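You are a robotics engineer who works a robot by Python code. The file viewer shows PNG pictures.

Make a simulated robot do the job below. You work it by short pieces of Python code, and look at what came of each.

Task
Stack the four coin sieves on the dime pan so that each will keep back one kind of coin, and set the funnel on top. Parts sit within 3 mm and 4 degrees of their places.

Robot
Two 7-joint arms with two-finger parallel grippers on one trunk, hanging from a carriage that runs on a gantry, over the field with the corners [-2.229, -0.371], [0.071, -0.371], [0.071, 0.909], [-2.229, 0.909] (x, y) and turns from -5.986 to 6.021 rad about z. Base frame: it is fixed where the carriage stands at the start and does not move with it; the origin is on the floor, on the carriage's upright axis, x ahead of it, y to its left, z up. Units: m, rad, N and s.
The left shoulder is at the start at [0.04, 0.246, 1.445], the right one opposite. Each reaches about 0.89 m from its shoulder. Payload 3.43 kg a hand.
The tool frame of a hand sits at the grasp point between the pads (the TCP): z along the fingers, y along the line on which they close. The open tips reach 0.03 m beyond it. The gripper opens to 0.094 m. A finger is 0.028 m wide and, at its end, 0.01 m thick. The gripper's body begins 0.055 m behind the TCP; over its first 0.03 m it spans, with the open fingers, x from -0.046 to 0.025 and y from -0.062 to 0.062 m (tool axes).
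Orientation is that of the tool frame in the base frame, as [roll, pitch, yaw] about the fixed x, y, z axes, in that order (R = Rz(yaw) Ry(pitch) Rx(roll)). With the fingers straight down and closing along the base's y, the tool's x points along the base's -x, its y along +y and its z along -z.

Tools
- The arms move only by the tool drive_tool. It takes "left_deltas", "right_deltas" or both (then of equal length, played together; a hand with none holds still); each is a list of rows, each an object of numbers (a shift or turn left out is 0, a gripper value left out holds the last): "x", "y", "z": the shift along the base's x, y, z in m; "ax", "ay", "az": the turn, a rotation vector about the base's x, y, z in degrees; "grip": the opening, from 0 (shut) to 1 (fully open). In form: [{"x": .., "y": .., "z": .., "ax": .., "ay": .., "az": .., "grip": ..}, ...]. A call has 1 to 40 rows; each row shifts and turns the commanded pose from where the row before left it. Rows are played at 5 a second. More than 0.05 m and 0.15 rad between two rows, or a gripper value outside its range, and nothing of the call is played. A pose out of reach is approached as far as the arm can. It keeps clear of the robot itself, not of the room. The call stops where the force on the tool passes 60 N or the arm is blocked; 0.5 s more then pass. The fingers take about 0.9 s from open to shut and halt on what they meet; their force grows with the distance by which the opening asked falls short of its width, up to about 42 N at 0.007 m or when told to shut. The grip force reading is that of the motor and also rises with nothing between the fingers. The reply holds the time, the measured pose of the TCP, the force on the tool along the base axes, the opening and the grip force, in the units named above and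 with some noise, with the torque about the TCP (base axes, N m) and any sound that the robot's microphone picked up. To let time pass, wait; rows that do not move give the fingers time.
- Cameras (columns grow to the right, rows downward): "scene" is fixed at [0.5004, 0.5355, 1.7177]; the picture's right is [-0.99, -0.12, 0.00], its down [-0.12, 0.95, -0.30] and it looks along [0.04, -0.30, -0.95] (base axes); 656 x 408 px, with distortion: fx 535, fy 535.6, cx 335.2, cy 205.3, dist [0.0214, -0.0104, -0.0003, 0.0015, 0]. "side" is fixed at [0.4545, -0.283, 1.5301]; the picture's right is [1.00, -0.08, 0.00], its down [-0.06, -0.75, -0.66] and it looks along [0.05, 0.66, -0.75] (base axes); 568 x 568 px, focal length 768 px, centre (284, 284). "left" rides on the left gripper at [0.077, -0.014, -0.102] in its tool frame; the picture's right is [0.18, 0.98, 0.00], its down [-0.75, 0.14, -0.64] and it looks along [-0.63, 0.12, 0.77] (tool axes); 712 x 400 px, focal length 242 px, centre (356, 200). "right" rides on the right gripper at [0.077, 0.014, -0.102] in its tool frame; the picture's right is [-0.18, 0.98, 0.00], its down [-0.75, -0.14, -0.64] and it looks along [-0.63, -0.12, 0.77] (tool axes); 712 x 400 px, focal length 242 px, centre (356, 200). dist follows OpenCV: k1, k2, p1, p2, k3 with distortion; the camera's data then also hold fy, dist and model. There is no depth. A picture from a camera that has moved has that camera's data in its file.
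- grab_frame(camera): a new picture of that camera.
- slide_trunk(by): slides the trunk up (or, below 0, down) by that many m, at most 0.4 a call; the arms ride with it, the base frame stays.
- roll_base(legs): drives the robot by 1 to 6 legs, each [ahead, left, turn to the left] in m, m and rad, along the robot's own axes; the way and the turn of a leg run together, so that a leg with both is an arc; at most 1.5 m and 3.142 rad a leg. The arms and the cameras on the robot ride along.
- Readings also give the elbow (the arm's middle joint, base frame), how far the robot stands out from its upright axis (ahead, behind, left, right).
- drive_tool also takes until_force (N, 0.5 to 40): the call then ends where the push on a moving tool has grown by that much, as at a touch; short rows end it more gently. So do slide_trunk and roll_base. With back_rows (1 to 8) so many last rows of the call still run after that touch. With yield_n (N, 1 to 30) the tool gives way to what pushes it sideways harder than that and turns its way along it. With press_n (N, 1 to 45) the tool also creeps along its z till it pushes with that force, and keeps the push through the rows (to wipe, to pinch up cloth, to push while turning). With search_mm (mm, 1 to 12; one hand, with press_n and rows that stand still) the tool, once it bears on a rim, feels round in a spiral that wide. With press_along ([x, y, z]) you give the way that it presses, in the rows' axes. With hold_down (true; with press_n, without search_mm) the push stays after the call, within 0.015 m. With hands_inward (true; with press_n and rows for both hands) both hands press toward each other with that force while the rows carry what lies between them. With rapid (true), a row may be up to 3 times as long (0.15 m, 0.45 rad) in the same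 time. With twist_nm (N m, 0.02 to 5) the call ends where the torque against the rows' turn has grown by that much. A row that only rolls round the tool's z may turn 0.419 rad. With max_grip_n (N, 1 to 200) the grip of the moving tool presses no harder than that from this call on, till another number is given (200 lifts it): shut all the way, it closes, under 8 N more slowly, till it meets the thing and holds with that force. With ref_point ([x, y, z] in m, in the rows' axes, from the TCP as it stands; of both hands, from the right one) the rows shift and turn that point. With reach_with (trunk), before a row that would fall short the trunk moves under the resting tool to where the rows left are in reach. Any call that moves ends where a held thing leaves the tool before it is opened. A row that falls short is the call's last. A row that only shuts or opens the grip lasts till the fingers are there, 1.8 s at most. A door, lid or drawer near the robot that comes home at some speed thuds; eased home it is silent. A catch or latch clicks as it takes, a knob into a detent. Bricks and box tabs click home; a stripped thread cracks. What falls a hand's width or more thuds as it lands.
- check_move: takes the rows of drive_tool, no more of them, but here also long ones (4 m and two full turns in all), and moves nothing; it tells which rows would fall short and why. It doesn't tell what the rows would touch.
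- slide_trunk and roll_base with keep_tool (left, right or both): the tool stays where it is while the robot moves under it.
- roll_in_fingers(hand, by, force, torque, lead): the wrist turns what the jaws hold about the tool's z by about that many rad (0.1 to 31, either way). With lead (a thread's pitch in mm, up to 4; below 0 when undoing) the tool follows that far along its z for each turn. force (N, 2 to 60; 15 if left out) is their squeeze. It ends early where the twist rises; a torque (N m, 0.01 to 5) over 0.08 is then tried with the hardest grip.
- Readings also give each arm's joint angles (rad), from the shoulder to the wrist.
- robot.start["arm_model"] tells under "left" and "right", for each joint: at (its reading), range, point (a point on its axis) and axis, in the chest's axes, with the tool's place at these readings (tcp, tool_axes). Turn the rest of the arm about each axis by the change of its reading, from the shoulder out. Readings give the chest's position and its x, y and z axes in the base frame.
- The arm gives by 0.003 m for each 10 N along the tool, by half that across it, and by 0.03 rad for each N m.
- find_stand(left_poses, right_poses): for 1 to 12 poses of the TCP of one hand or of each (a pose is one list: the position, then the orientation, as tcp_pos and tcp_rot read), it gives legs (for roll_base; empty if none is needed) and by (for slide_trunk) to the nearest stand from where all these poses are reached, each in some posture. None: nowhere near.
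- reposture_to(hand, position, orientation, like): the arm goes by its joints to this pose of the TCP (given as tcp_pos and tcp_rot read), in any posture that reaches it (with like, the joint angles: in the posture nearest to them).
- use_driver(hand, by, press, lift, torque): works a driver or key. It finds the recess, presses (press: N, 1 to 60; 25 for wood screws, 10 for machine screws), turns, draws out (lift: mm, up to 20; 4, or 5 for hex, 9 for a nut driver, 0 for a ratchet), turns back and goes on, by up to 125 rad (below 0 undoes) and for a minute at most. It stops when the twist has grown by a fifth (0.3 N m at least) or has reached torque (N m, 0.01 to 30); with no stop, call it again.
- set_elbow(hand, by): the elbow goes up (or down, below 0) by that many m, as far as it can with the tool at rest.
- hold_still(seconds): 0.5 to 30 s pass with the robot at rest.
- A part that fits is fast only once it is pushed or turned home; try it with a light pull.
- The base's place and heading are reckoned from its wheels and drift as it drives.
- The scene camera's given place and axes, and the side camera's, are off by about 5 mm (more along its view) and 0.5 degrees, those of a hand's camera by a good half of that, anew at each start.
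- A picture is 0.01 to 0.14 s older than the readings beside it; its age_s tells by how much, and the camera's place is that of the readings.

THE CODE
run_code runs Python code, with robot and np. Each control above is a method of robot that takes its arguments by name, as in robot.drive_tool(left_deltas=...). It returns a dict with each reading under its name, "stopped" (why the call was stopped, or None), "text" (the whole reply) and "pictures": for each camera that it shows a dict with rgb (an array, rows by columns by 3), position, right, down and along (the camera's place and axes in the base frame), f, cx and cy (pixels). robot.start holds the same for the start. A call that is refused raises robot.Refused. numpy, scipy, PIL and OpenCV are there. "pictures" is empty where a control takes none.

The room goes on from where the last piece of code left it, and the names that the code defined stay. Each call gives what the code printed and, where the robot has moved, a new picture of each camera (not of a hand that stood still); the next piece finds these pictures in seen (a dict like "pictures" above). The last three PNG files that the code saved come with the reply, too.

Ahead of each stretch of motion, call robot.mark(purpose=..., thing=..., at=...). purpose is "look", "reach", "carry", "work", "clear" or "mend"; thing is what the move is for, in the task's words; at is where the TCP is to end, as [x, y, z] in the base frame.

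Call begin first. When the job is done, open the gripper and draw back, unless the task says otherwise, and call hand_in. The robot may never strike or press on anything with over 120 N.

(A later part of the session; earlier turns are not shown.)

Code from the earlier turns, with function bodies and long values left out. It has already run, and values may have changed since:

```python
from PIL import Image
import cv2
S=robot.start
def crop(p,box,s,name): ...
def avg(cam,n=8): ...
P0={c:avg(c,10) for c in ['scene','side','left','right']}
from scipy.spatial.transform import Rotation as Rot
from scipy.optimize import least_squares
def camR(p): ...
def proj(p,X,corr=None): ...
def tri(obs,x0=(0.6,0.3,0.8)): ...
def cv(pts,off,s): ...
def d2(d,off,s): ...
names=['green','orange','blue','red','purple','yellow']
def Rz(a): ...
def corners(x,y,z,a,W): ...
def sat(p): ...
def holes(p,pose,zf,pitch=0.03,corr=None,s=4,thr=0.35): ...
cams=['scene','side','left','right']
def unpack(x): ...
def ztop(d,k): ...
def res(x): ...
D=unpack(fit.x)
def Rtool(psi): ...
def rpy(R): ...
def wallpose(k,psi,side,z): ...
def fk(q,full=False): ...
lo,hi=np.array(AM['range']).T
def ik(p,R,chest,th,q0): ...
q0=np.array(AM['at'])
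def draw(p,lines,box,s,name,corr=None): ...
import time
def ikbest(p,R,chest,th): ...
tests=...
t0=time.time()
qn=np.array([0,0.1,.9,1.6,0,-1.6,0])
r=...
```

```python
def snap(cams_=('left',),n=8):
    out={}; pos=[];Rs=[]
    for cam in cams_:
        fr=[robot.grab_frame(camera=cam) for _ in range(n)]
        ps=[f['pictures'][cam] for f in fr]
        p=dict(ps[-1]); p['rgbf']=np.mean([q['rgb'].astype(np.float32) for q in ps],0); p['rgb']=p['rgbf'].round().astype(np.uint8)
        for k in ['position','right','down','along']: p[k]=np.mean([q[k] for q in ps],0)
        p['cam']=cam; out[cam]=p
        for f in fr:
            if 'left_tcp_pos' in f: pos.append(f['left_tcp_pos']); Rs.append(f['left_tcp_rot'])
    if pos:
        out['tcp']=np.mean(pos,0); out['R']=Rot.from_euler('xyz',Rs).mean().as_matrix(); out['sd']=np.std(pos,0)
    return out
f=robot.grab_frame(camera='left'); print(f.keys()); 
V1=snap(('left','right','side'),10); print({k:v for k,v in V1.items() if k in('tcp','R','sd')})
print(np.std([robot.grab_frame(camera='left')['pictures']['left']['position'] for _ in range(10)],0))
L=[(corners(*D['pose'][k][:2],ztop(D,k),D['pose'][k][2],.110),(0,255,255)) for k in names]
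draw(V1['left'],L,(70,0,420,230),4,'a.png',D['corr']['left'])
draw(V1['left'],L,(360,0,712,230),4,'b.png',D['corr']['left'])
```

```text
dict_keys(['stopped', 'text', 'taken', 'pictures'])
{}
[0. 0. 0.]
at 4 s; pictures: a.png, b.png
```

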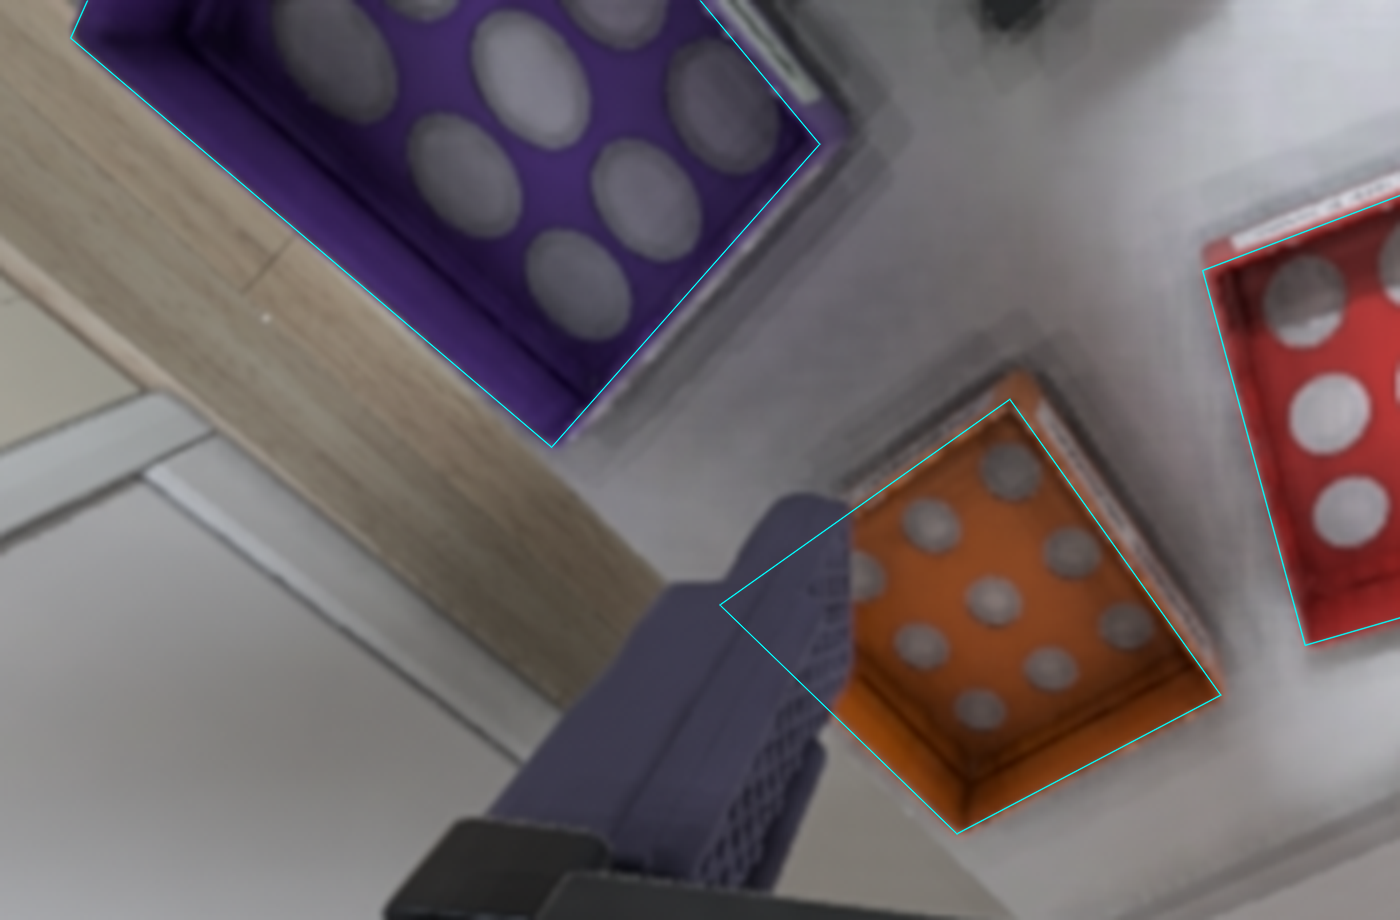

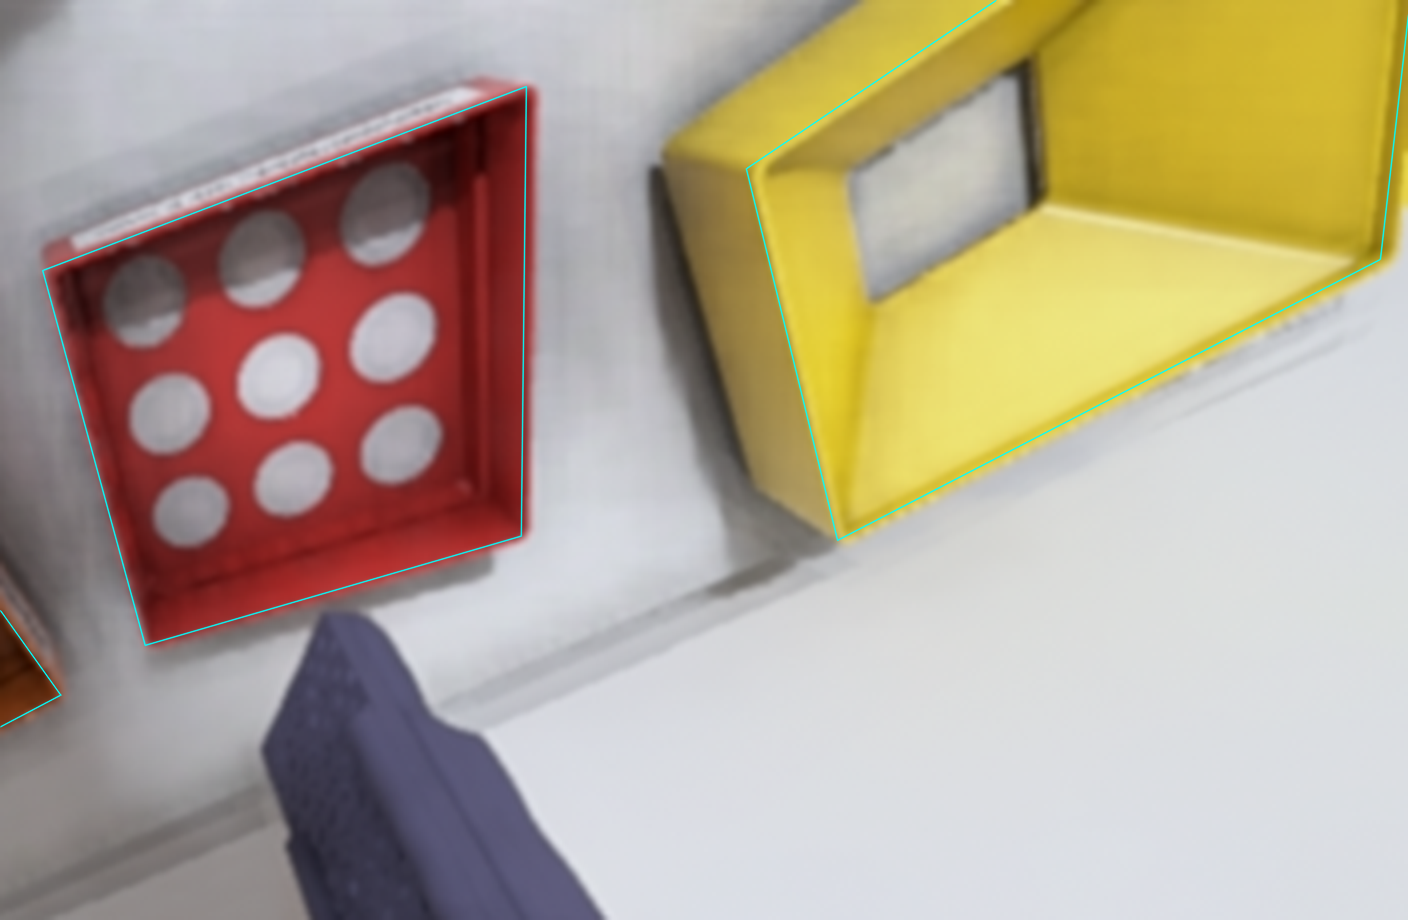

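```python
def tool_from_cam(p):
    # tool pose from the left camera's given data
    p0=S['pictures']['left']
    Rct=np.array([[0.18,0.98,0],[-.75,.14,-.64],[-.63,.12,.77]])
    return p
print(V1['left']['position'], seen['left']['position'])
Rt=Rot.from_euler('xyz',r['left_tcp_rot']).as_matrix()
print(Rt.T@(V1['left']['position']-r['left_tcp_pos']), camR(V1['left'])@Rt)
Rt0=Rot.from_euler('xyz',S['left_tcp_rot']).as_matrix()
print(Rt0.T@(P0['left']['position']-S['left_tcp_pos']),Rt0.T@(S['pictures']['left']['position']-S['left_tcp_pos']), camR(P0['left'])@Rt0)
ST={'last':r,'grip':1.0}
def cur():
    r=ST['last']; return np.array(r['left_tcp_pos']),Rot.from_euler('xyz',r['left_tcp_rot']).as_matrix()
def path(p0,R0,wps,R1=None,grip=None,step=0.03,rstep=0.12,blend=0.025,rot_span=(0,1),grip_span=(0,1),nmin=2):
    """rows along a polyline with rounded corners, eased at both ends"""
    P=[np.array(p0,float)]+[np.array(w,float) for w in wps]; pts=[P[0]]
    for i in range(1,len(P)-1):
        a,b=P[i]-P[i-1],P[i+1]-P[i]; la,lb=np.linalg.norm(a),np.linalg.norm(b)
        s=P[i]-a/la*min(blend,la*.5); e=P[i]+b/lb*min(blend,lb*.5)
        pts+=[(1-t)**2*s+2*t*(1-t)*P[i]+t*t*e for t in np.linspace(0,1,12)]
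    pts.append(P[-1]); pts=np.array(pts); s=np.r_[0,np.cumsum(np.linalg.norm(np.diff(pts,axis=0),axis=1)+1e-9)]
    rv=np.zeros(3) if R1 is None else Rot.from_matrix(R1@R0.T).as_rotvec()
    n=int(max(nmin,np.ceil(s[-1]/step*1.3),np.ceil(np.linalg.norm(rv)/rstep*1.3/(rot_span[1]-rot_span[0]))))
    v=np.minimum(1,np.minimum(np.arange(n)+.6,n-np.arange(n)-.4)/max(1,n*.23)); u=np.r_[0,np.cumsum(v)]/v.sum()
    X=np.array([np.interp(u*s[-1],s,pts[:,j]) for j in range(3)]).T
    fr=np.clip((u-rot_span[0])/(rot_span[1]-rot_span[0]),0,1); fg=np.clip((u-grip_span[0])/(grip_span[1]-grip_span[0]),0,1)
    rows=[]
    for i in range(n):
        d=X[i+1]-X[i]; a=np.degrees(rv)*(fr[i+1]-fr[i])
        row=dict(x=float(d[0]),y=float(d[1]),z=float(d[2]),ax=float(a[0]),ay=float(a[1]),az=float(a[2]))
        if grip is not None and fg[i+1]>0: row['grip']=float(ST['grip']+(grip-ST['grip'])*fg[i+1])
        rows.append(row)
    return rows
def show(r):
    p=np.array(r['left_tcp_pos']);R=Rot.from_euler('xyz',r['left_tcp_rot']).as_matrix()
    e=np.degrees(Rot.from_matrix(R@Rtool(0).T).as_euler('xyz'))
    print('t',r['time_s'],'stop',r['stopped'],'p',p,'tilt/yaw',e.round(2),'F',r['left_contact_force'],'T',r['left_wrist_torque'],'gap',r['left_finger_gap'],'gf',r['left_finger_force'],'q',r['left_joint angles'],'chest z',r['chest position'][2])
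    extra=[l for l in r['text'].split('\n') if not l.startswith(('left_','right_','time_s','trunk travel','robot x','stands out','chest '))]
    if extra: print(extra)
def drive(rows,**kw):
    r=robot.drive_tool(left_deltas=rows,**kw); ST['last']=r
    for row in rows:
        if 'grip' in row: ST['grip']=row['grip']
    show(r); return r
p,R=cur(); a=D['pose']['orange'][2]
tgt=np.r_[D['pose']['orange'][:2],.835]+Rz(a)@[0,.054,0]
rows=path(p,R,[tgt+[0,0,.03],tgt],Rtool(a),grip=.32,rot_span=(0,.85),grip_span=(0,.8))
print(len(rows),robot.check_move(left_deltas=rows)['text'])
```

```text
[0.5929 0.2627 1.0439] [0.5929 0.2627 1.0439]
[ 0.0767 -0.0143 -0.1033] [[ 0.1824  0.9832 -0.0024]
 [-0.7552  0.1386 -0.6407]
 [-0.6296  0.1186  0.7678]]
[ 0.0768 -0.0138 -0.1026] [ 0.0768 -0.0138 -0.1026] [[ 0.184   0.9829  0.0011]
 [-0.7535  0.1418 -0.642 ]
 [-0.6312  0.1173  0.7667]]
10 every row is in reach
at 4 s; pictures: scene, side
```

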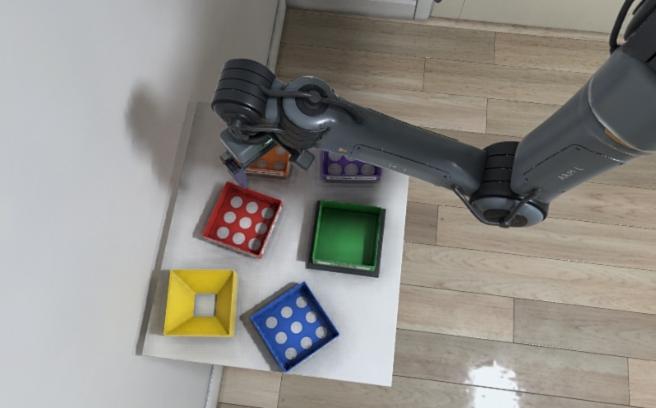

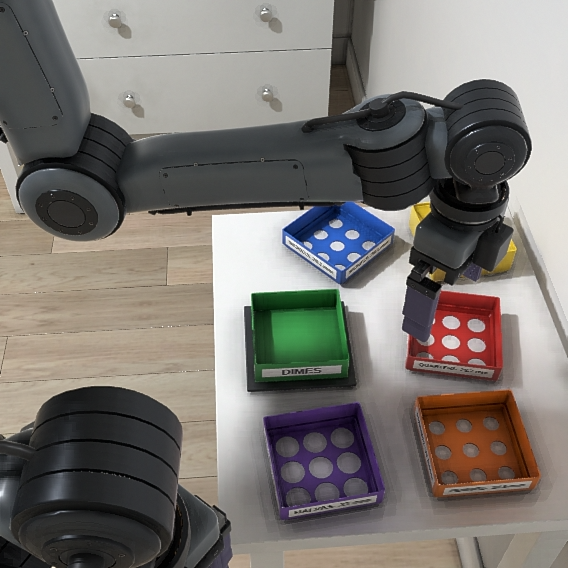

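```python
r=drive(rows); print(tgt)
V2=snap(('left','side'),8); V2['r']=r
L=[(corners(*D['pose'][k][:2],ztop(D,k),D['pose'][k][2],.110),(0,255,255)) for k in ['orange','red']]
draw(V2['left'],L,(130,0,600,260),3.2,'a.png',D['corr']['left'])
```

```text
t 6.3 stop None p [0.6975 0.1885 0.8342] tilt/yaw [0.03 0.17 0.66] F [0.1, 0.2, -0.5] T [-0.03, -0.01, 0.0] gap 0.0298 gf 0.0 q [0.173, 0.07, 0.475, 1.349, 0.494, -1.534, -0.22] chest z 1.3969
["left joints allow a turn about the tool's z of: [5.061, -5.411]"]
[0.6976 0.1891 0.835 ]
at 6 s; pictures: scene, left, side, a.png
```

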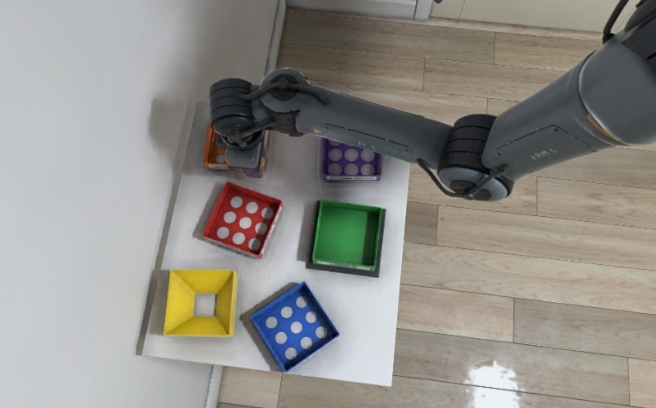

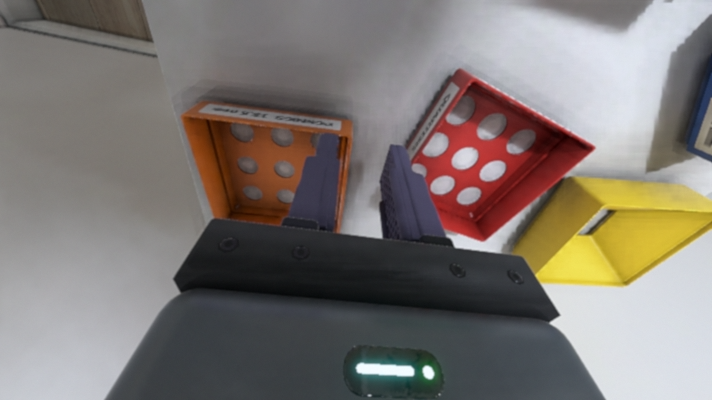

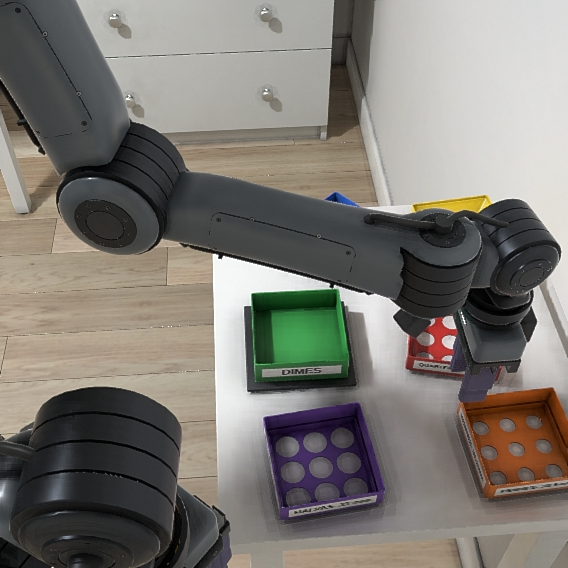

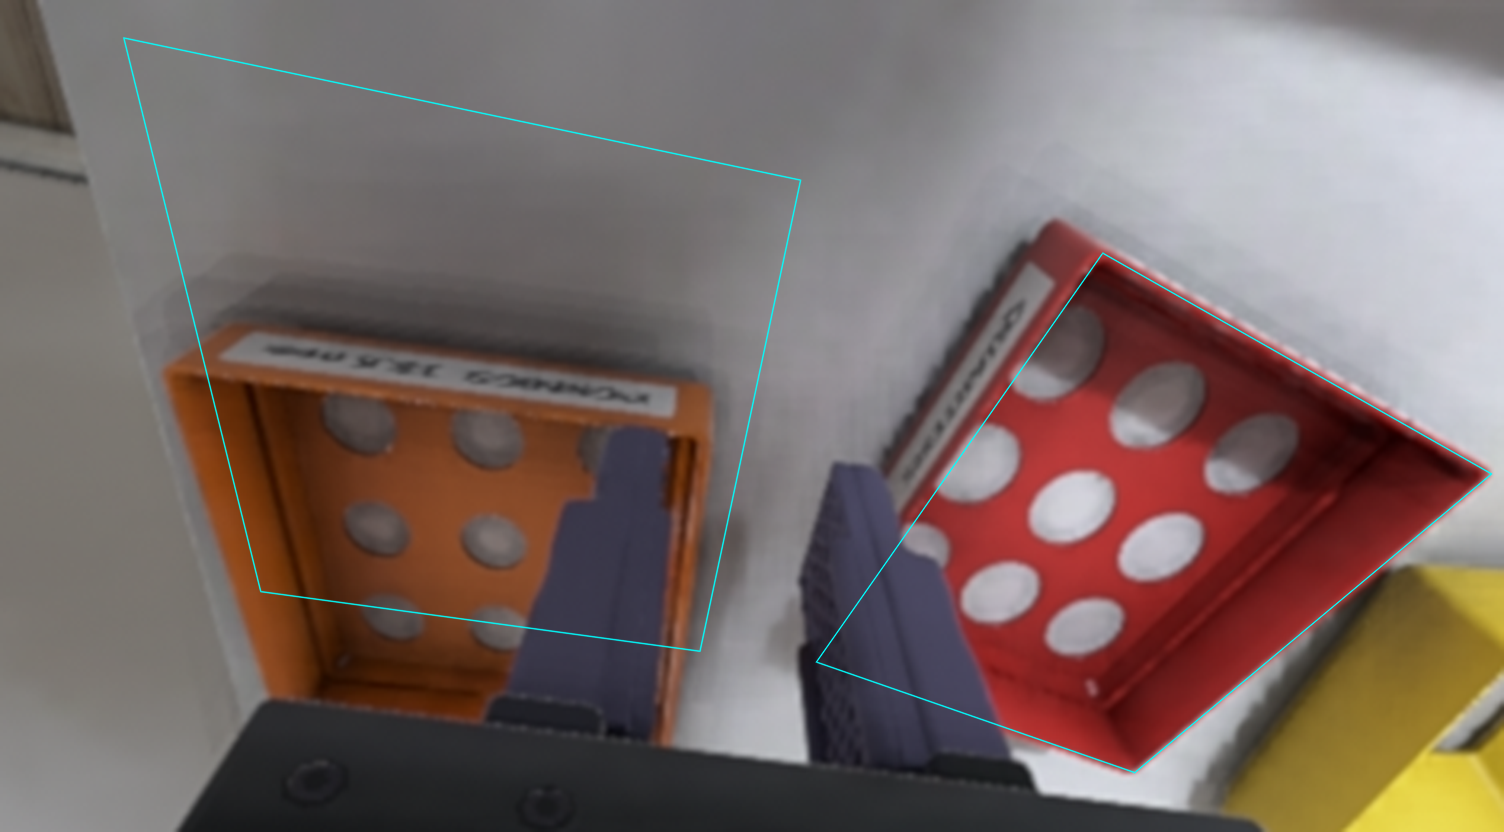

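```python
V2['scene']=snap(('scene',),8)['scene']
HUE={'orange':(14,30),'red':(345,8),'yellow':(40,60),'green':(105,150),'blue':(210,235),'purple':(250,285)}
def feat(p):
    if '_hsv' not in p:
        f=np.clip(p['rgbf'],0,255).astype(np.float32)/255
        p['_hsv']=cv2.cvtColor(f,cv2.COLOR_RGB2HSV); p['_f']=f
    return p['_f']
def samp(img,U):
    U=np.asarray(U,np.float32); sh=U.shape[:-1]
    o=cv2.remap(img,(U[...,0].reshape(sh[0],-1)-.5),(U[...,1].reshape(sh[0],-1)-.5),cv2.INTER_LINEAR,borderMode=cv2.BORDER_CONSTANT,borderValue=(0,0,0))
    return o.reshape(sh+(3,))
def iscol(c,k,smin=.42):
    h=cv2.cvtColor(c.reshape(-1,1,3).astype(np.float32),cv2.COLOR_RGB2HSV)[:,0]
    a,b=HUE[k]; hh=((h[:,0]>=a)&(h[:,0]<=b)) if a<b else ((h[:,0]>=a)|(h[:,0]<=b))
    return hh&(h[:,1]>smin)&(h[:,2]>.06)
def isgrey(c,smax=.3,vmin=.2):
    h=cv2.cvtColor(c.reshape(-1,1,3).astype(np.float32),cv2.COLOR_RGB2HSV)[:,0]
    return (h[:,1]<smax)&(h[:,2]>vmin)
def findedge(p,X,Tn,N3,k,corr,rng=3.,outtest=None,w=2.0,smin=.42):
    """X 3D edge points, Tn tangents, N3 a 3D direction to the side that is not the part. Returns measured points, normals, ok"""
    f=feat(p); U=proj(p,X,corr); t=proj(p,X+Tn*1e-3,corr)-U; t/=np.linalg.norm(t,axis=1)[:,None]
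    n=np.c_[-t[:,1],t[:,0]]; s=np.sign(((proj(p,X+N3*1e-3,corr)-U)*n).sum(1)); n*=s[:,None]
    ds=np.arange(-rng-w,rng+w+.01,.25); C=samp(f,U[:,None]+n[:,None]*ds[None,:,None])
    sa=(C.max(2)-C.min(2))/(C.max(2)+.03)
    kk=int(w/.25); M=np.zeros_like(U); ok=np.zeros(len(U),bool)
    H,W_=f.shape[:2]
    for i in range(len(U)):
        if not(rng+w<U[i,0]<W_-rng-w and rng+w<U[i,1]<H-rng-w): continue
        cc=iscol(C[i],k,smin); gg=isgrey(C[i]) if outtest is None else outtest(C[i])
        cand=[j for j in range(kk,len(ds)-kk) if cc[j-kk] and gg[j+kk]]
        if not cand: continue
        dist=np.linalg.norm(C[i,2*kk:]-C[i,:-2*kk],axis=1)
        g=np.linalg.norm(C[i,kk+2:len(ds)-kk+2]-C[i,kk-2:len(ds)-kk-2],axis=1)
        j=max(cand,key=lambda j:g[j-kk])
        a,b=C[i,j-kk],C[i,j+kk]; u=(C[i,j-kk:j+kk+1]-a)@(b-a)/((b-a)@(b-a))
        idx=np.where((u[:-1]<.5)&(u[1:]>=.5))[0]
        if len(idx)!=1: continue
        m=idx[0]; d=ds[j-kk+m]+.25*(.5-u[m])/(u[m+1]-u[m])
        M[i]=U[i]+n[i]*d; ok[i]=True
    return M,n,ok
G=dict(W=.111,H=.0335,pitch=.032,r={'orange':.00925,'blue':.01005,'red':.01135,'purple':.0135})
def prims(k,kind):
    """local edge points (origin: the rim's centre), tangents, outward directions, ids"""
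    if kind=='holes':
        t=np.linspace(0,2*np.pi,16,endpoint=False); o=[]
        for i in(-1,0,1):
            for j in(-1,0,1): o+=[(i,j,np.cos(a),np.sin(a)) for a in t]
        return np.array(o)
    if kind=='rim':
        o=[]
        for nx,ny in[(1,0),(0,1),(-1,0),(0,-1)]: o+=[(nx,ny,s,0) for s in np.linspace(-.9,.9,25)]
        return np.array(o)
def local(kind,d,k,g):
    z=np.zeros(len(d))
    if kind=='holes':
        X=np.c_[d[:,:2]*g['pitch']+d[:,2:]*g['r'][k],z-g['H']]; return X,np.c_[-d[:,3],d[:,2],z],np.c_[-d[:,2:],z]
    t=np.c_[-d[:,1],d[:,0]]; return np.c_[(d[:,:2]+t*d[:,2:3])*g['W']/2,z],np.c_[t,z],np.c_[d[:,:2],z]
def poseR(ps): return Rz(ps[3])@Rot.from_rotvec([ps[4],ps[5],0]).as_matrix() if len(ps)>4 else Rz(ps[3])
def measure(p,k,ps,corr,rng=3.,kinds=('holes','rim'),g=None,**kw):
    g=g or G; R=poseR(ps); out=[]
    for kind in kinds:
        if kind=='holes' and k in('green','yellow'): continue
        d=prims(k,kind); X,Tn,N=local(kind,d,k,g); X=X@R.T+ps[:3]; Tn=Tn@R.T; N=N@R.T
        cp=np.array(p['position']); keep=((X-cp)@camR(p)[2])>.03
        if kind=='rim': keep&=((cp-X)*N).sum(1)<-.004
        else:
            c=(cp-ps[:3])@R; Xl=(X-ps[:3])@R; t=(0-Xl[:,2])/(c[2]-Xl[:,2]); Y=Xl+(c-Xl)*t[:,None]; keep&=np.abs(Y[:,:2]).max(1)<g['W']/2-.005
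        if keep.sum()==0: continue
        M,n,ok=findedge(p,X[keep],Tn[keep],N[keep],k,corr,rng,**kw)
        if ok.sum(): out.append(dict(p=p,k=k,kind=kind,d=d[keep][ok],M=M[ok],n=n[ok]))
    return out
def resid(m,ps,corr,g=None):
    X,_,_=local(m['kind'],m['d'],m['k'],g or G); return ((proj(m['p'],X@poseR(ps).T+ps[:3],corr)-m['M'])*m['n']).sum(1)
def drawm(p,ms,L,box,s,name,corr):
    draw(p,L,box,s,name,corr); im=np.array(Image.open(name))
    for m in ms:
        if m['p'] is p:
            for u in (m['M']-box[:2])*s: cv2.circle(im,(int(u[0]),int(u[1])),2,(0,255,0),-1)
    Image.fromarray(im).save(name)
PS={k:np.r_[D['pose'][k][:2],ztop(D,k),D['pose'][k][2]] for k in names}
Xa=tri([(V2['left'],np.array([167,370])/3.2+[130,0],D['corr']['left']),(V2['side'],np.array([487,499.]),D['corr']['side'])],(.7,.1,.78))
Xb=tri([(V2['left'],np.array([712,430])/3.2+[130,0],D['corr']['left']),(V2['side'],np.array([459,397.]),D['corr']['side'])],(.7,.1,.78))
print(Xa,Xb)
PS['orange0']=PS['orange'].copy()
PS['orange']=np.r_[(Xa[0]+Xb[0])[:2]/2+[.055,0],.784,PS['orange'][3]]
ps=PS['orange'].copy()
for rng in (6,3,2):
    ms=measure(V2['left'],'orange',ps,D['corr']['left'],rng)+measure(V2['side'],'orange',ps,D['corr']['side'],rng)
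    s=least_squares(lambda x:np.concatenate([resid(m,np.r_[x[:2],.7842,x[2]],D['corr'][m['p']['cam']]) for m in ms]),ps[[0,1,3]],loss='soft_l1',f_scale=.5,x_scale=.01)
    ps=np.r_[s.x[:2],.7842,s.x[2]]; print(ps,np.degrees(ps[3]),len(s.fun),np.median(np.abs(s.fun)))
PS['orange']=ps
L=[(corners(*ps,.111),(0,255,255))]
drawm(V2['left'],ms,L,(160,80,400,240),5,'a.png',D['corr']['left'])
L=[(corners(*PS[k],.111),(0,255,255)) for k in names]
drawm(V2['side'],ms,L,(230,270,568,540),4,'b.png',D['corr']['side'])
drawm(V2['scene'],ms,L,(130,90,430,400),4,'c.png',D['corr']['scene'])
```

```text
(array([0.7013, 0.0673, 0.775 ]), np.float64(5.838628071038556)) (array([0.6886, 0.1822, 0.7899]), np.float64(0.1534279505951872))
[0.7504 0.1301 0.7842 0.0452] 2.5909035372475713 201 1.469584823045098
[0.7506 0.131  0.7842 0.0709] 4.063753682162768 271 0.8587783800715714
[0.7506 0.131  0.7842 0.0701] 4.014705236220664 261 0.7804502782642556
at 6 s; pictures: a.png, b.png, c.png
```

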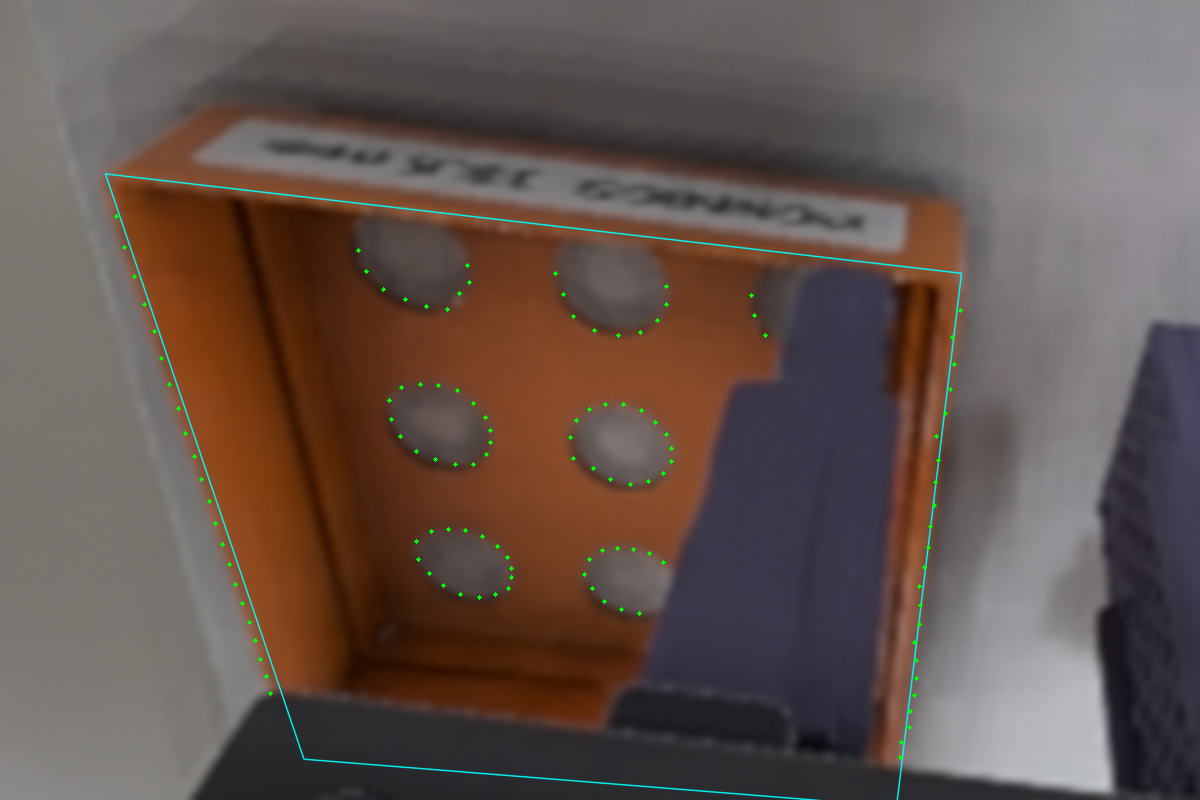

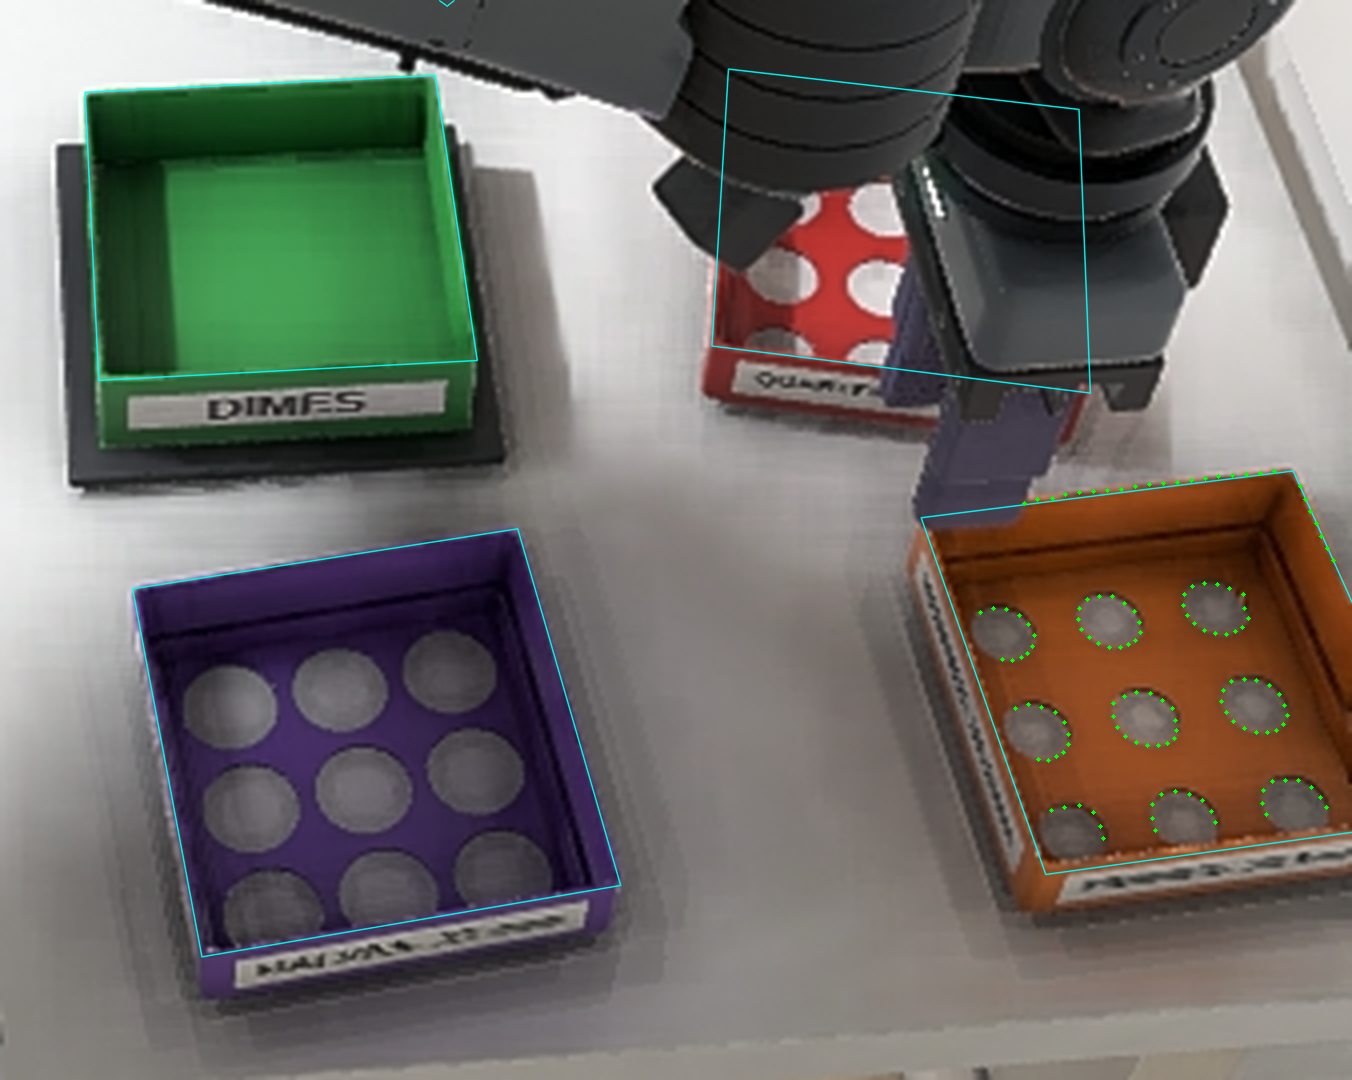

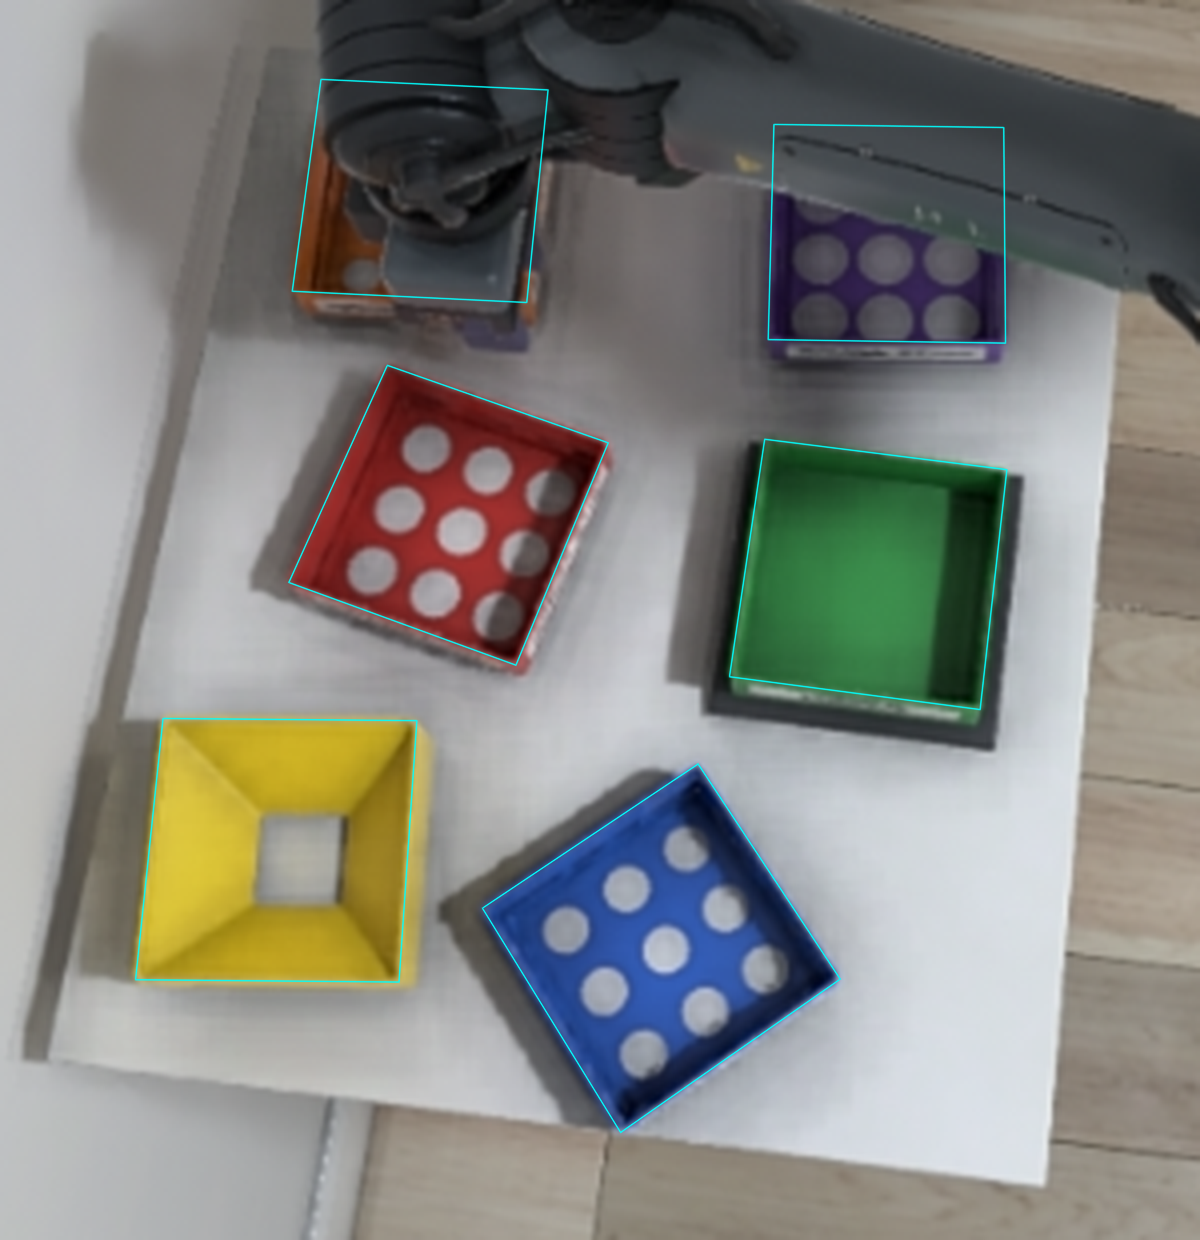

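```python
CORR={c:D['corr'][c].copy() for c in cams}
others=['green','blue','red','purple','yellow']
# views: (picture, {colour: pose key}, before the drive?)
m0={**{k:k for k in others},'orange':'orange0'}; m1={**{k:k for k in others},'orange':'orange'}
VIEWS=[dict(p=dict(P0['scene'],cam='scene'),m=m0),dict(p=dict(P0['side'],cam='side'),m=m0),dict(p=dict(P0['left'],cam='left'),m=m0,pre=1),dict(p=dict(P0['right'],cam='right'),m=m0,pre=1),
 dict(p=V1['left'],m=m0),dict(p=V1['right'],m={'purple':'purple','orange':'orange0'}),dict(p=V2['left'],m=m1),dict(p=V2['side'],m={'orange':'orange','green':'green','purple':'purple'}),dict(p=V2['scene'],m={k:k for k in['green','blue','red','yellow']})]
for v in VIEWS: v['e']=np.zeros(6)
BO=np.zeros(3); BIAS={c:np.zeros(2) for c in cams}
ONTABLE={'orange0','orange','blue','red','purple'}
def bundle(iters=(2.5,1.5),verbose=True):
    global BO
    for rng in iters:
        keys=sorted({key for v in VIEWS for key in v['m'].values()})
        def topre(ps,bo):
            q=ps.copy(); q[:3]=Rz(bo[2])@(ps[:3]-[.6,.3,0])+[.6,.3,0]+[bo[0],bo[1],0]; q[3]+=bo[2]; return q
        MS=[]
        for vi,v in enumerate(VIEWS):
            c=v['p']['cam']
            for k,key in v['m'].items():
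                ps=topre(PS[key],BO) if v.get('pre') else PS[key]
                for m in measure(v['p'],k,ps,CORR[c]+v['e'],rng):
                    if len(m['M'])>=5: m['vi']=vi;m['key']=key;MS.append(m)
        hv=[i for i,v in enumerate(VIEWS) if v['p']['cam'] in('left','right')]
        idx={};x0=[]
        def add(n,val): idx[n]=slice(len(x0),len(x0)+len(val)); x0.extend(val)
        for c in cams: add(c,CORR[c]); add('b'+c,BIAS[c]*1e-3)
        for key in keys: add('p'+key,PS[key])
        for i in hv: add(('e',i),VIEWS[i]['e'])
        add('bo',BO); add('g',[G['W'],G['H'],G['pitch']]); add('zs',[PS['purple'][2]])
        def f(x):
            g=dict(G); g['W'],g['H'],g['pitch']=x[idx['g']]; r=[]
            for m in MS:
                v=VIEWS[m['vi']]; c=v['p']['cam']; ps=x[idx['p'+m['key']]]
                if v.get('pre'): ps=topre(ps,x[idx['bo']])
                co=x[idx[c]]+(x[idx['e',m['vi']]] if m['vi'] in hv else 0)
                e=resid(m,ps,co,g)+x[idx['b'+c]][int(m['kind']=='rim')]*1e3
                r.append(np.sign(e)*np.sqrt(2*.25*(np.sqrt(1+(e/.5)**2)-1))/0.8)
            for c in cams:
                sp,sr=(np.array([.004,.004,.006]),np.radians(.4)) if c in('scene','side') else (np.array([.002,.002,.003]),np.radians(.3))
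                r+=[x[idx[c]][:3]/sp,x[idx[c]][3:]/sr,x[idx['b'+c]]/0.0004]
            for i in hv: r+=[x[idx['e',i]][:3]/.0004,x[idx['e',i]][3:]/.0015]
            r.append(x[idx['bo']]/[.003,.003,.005])
            for key in keys:
                ps=x[idx['p'+key]]
                if key in ONTABLE: r.append((ps[2:3]-x[idx['zs']])/.0001)
                r.append((ps[:4]-PS[key][:4])/[.02,.02,.02,.2])
                if len(ps)>4: r.append(ps[4:]/.05)
            return np.concatenate(r)
        s=least_squares(f,np.array(x0),x_scale=.001,max_nfev=8); x=s.x
        for c in cams: CORR[c]=x[idx[c]].copy(); BIAS[c]=x[idx['b'+c]]*1e3
        for key in keys: PS[key]=x[idx['p'+key]].copy()
        for i in hv: VIEWS[i]['e']=x[idx['e',i]].copy()
        BO=x[idx['bo']].copy(); G['W'],G['H'],G['pitch']=x[idx['g']]
    sd=np.sqrt(np.diag(np.linalg.inv(s.jac.T@s.jac)))
    if verbose:
        print('n',len(s.fun),'rms px',np.sqrt(np.mean(s.fun**2))*.8)
        for c in cams: print(c,CORR[c][:3]*1e3,np.degrees(CORR[c][3:]),'bias',BIAS[c],'sd',sd[idx[c]][:3]*1e3)
        for key in keys: print(key,PS[key][:3],np.degrees(PS[key][3:]),'sd',sd[idx['p'+key]][:3]*1e3)
        for i in hv: print('e',i,VIEWS[i]['e'][:3]*1e3,np.degrees(VIEWS[i]['e'][3:]))
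        print(BO,G)
    return MS
t0=time.time(); MS=bundle(); print(time.time()-t0)
```

```text
n 4594 rms px 0.30694246741558673
scene [ 2.1446 -4.4474 -3.4177] [ 0.2127  0.6779 -0.3072] bias [0.0304 0.094 ] sd [2.2933 2.3108 2.2855]
side [1.1657 0.5982 2.6517] [-0.1672 -0.0233  0.1092] bias [ 0.2438 -0.24  ] sd [1.7529 1.576  2.0867]
left [-1.3519  1.6142  0.3985] [ 0.0759  0.1576 -0.1449] bias [ 0.1352 -0.3582] sd [0.8464 1.1615 1.4107]
right [ 0.7247 -1.197   1.49  ] [-0.1262 -0.0009  0.0626] bias [ 0.2974 -0.2416] sd [1.2821 1.3673 1.6208]
blue [0.5892 0.4652 0.7847] [-48.9287] sd [1.0568 1.0517 1.8374]
green [0.5218 0.2945 0.794 ] [-0.7407] sd [0.9081 0.9209 1.8236]
orange [0.7524 0.131  0.7847] [3.2496] sd [0.8888 0.8837 1.8337]
orange0 [0.7007 0.1337 0.7846] [0.7108] sd [0.8496 0.8699 1.8384]
purple [0.5292 0.1254 0.7846] [5.9457] sd [0.8771 0.8856 1.8326]
red [0.7119 0.2864 0.7847] [-13.1597] sd [0.86   0.8673 1.8372]
yellow [0.7568 0.4462 0.7964] [6.254] sd [1.0892 1.0671 1.8615]
e 2 [ 0.0849 -0.0018  0.0007] [-0.017   0.034   0.0081]
e 3 [-0.0869  0.0477  0.0231] [0.0316 0.0004 0.0057]
e 4 [-0.2055  0.0011 -0.0478] [0.0349 0.0184 0.0439]
e 5 [ 0.1159 -0.0956  0.0034] [-0.042  -0.0005 -0.0005]
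e 6 [0.0666 0.0652 0.0541] [-0.0117 -0.0395 -0.0639]
[-0.001   0.0007  0.0003] {'W': np.float64(0.11163010574950492), 'H': np.float64(0.032679939048715426), 'pitch': np.float64(0.03194837571414402), 'r': {'orange': 0.00925, 'blue': 0.01005, 'red': 0.01135, 'purple': 0.0135}}
10.79421615600586
at 6 s; pictures: none, as the robot has not moved
```

```python
ps=PS['orange']; a=ps[3]
tgt=np.r_[ps[:2],ps[2]+.012]+Rz(a)@[0,.0547,0]
robot.mark(purpose="reach",thing="pennies sieve (orange)",at=tgt.tolist())
p,R=cur()
rows=path(p,R,[np.r_[tgt[:2],.830],tgt],Rtool(a),step=.018,blend=.015,rot_span=(0,.6))
r=drive(rows); print(tgt)
V3=snap(('left','side'),8); V3['r']=r
L=[(corners(*PS[k],G['W']),(0,255,255)) for k in ['orange','red']]
draw(V3['left'],L,(100,0,560,260),3.2,'a.png',CORR['left'])
```

```text
t 7.9 stop None p [0.7486 0.1862 0.7967] tilt/yaw [-0.03  0.06  3.24] F [-0.3, 0.3, 0.3] T [0.02, 0.01, 0.01] gap 0.0298 gf 0.1 q [0.372, 0.133, 0.567, 0.977, 0.417, -1.342, -0.18] chest z 1.3969
["left joints allow a turn about the tool's z of: [5.934, -5.236]"]
[0.7493 0.1856 0.7967]
at 8 s; pictures: scene, left, side, a.png
```

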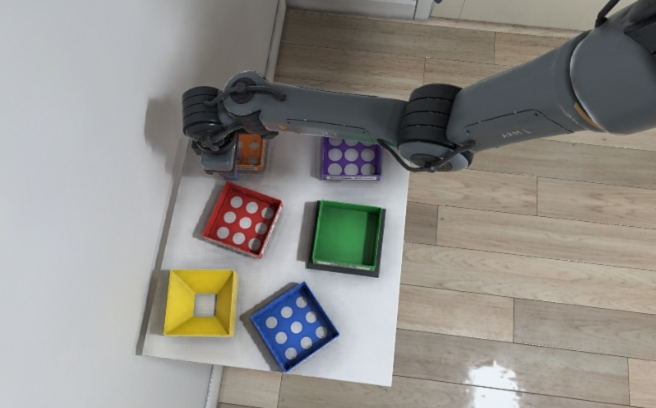

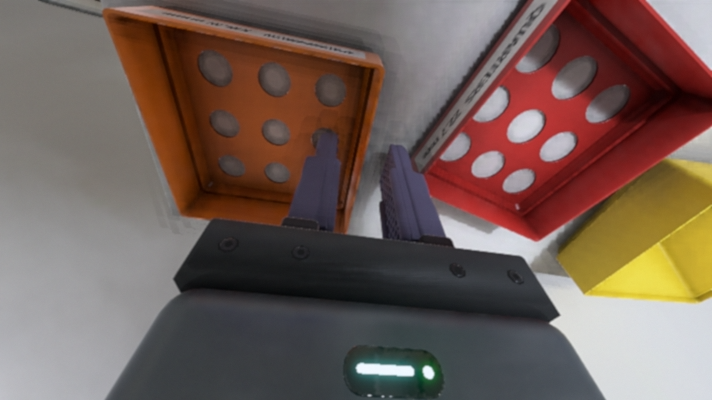

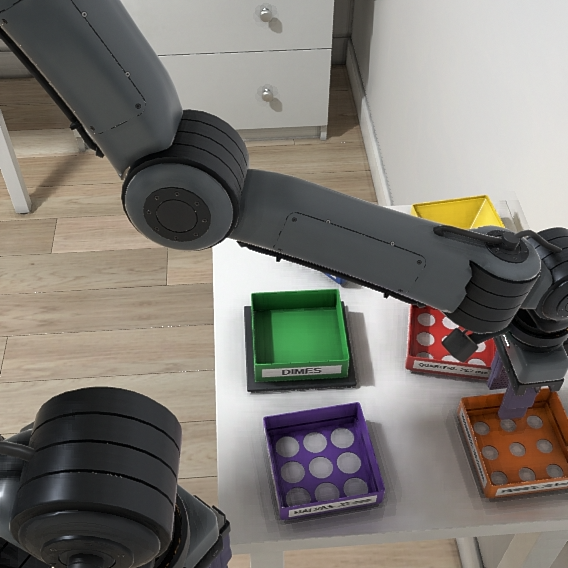

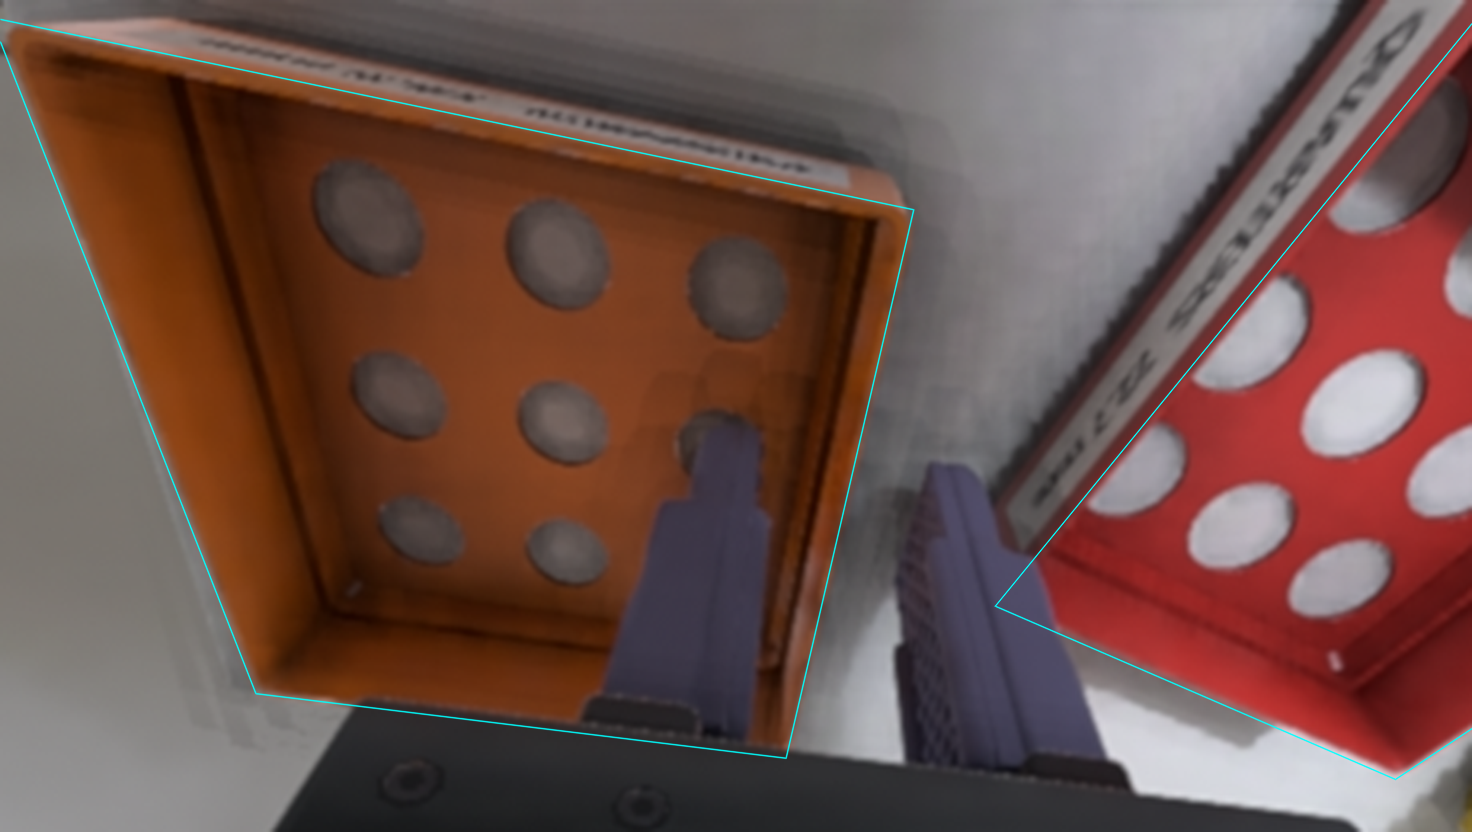

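```python
VIEWS.append(dict(p=V3['left'],m={'orange':'orange','red':'red','yellow':'yellow'},e=np.zeros(6)))
r=drive([dict(grip=0.0)],max_grip_n=30)
V4=snap(('left',),6); V4['r']=r
assert r['stopped'] is None and r['left_finger_force']>10
g=PS['green']; a=g[3]
hov=np.r_[g[0]-.001,g[1],.852]+Rz(a)@[0,.0547,0]
robot.mark(purpose="carry",thing="pennies sieve (orange) onto the dime pan",at=(hov-[0,0,.019]).tolist())
p,R=cur()
rows=path(p,R,[np.r_[p[:2],.872],np.r_[hov[:2],.872],hov],Rtool(a),step=.032,blend=.035,rot_span=(.2,.85))
c=robot.check_move(left_deltas=rows); print(len(rows),c['text'])
if 'every row' in c['text']:
    r=drive(rows); print(hov)
    V5=snap(('left','side','scene'),8); V5['r']=r
    crop(V5['left'],(60,0,460,240),3.6,'a.png'); crop(V5['side'],(220,220,400,410),6,'b.png')
```

```text
t 10.0 stop None p [0.7485 0.1863 0.7966] tilt/yaw [-0.03  0.06  3.24] F [-0.4, -0.9, -0.3] T [0.01, -0.01, -0.01] gap 0.0009 gf 40.1 q [0.372, 0.133, 0.567, 0.977, 0.417, -1.342, -0.182] chest z 1.3969
["left joints allow a turn about the tool's z of: [5.934, -5.236]"]
15 every row is in reach
t 13.8 stop None p [0.5206 0.3461 0.8511] tilt/yaw [-0.21 -0.23 -0.66] F [-0.7, 0.1, -0.4] T [0.03, -0.02, -0.02] gap 0.0004 gf 40.2 q [-0.236, -0.232, 0.799, 1.92, 0.674, -1.595, -0.768] chest z 1.3966
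["left joints allow a turn about the tool's z of: [0.0, -4.189]"]
[0.5215 0.3492 0.852 ]
at 14 s; pictures: scene, left, side, a.png, b.png
```

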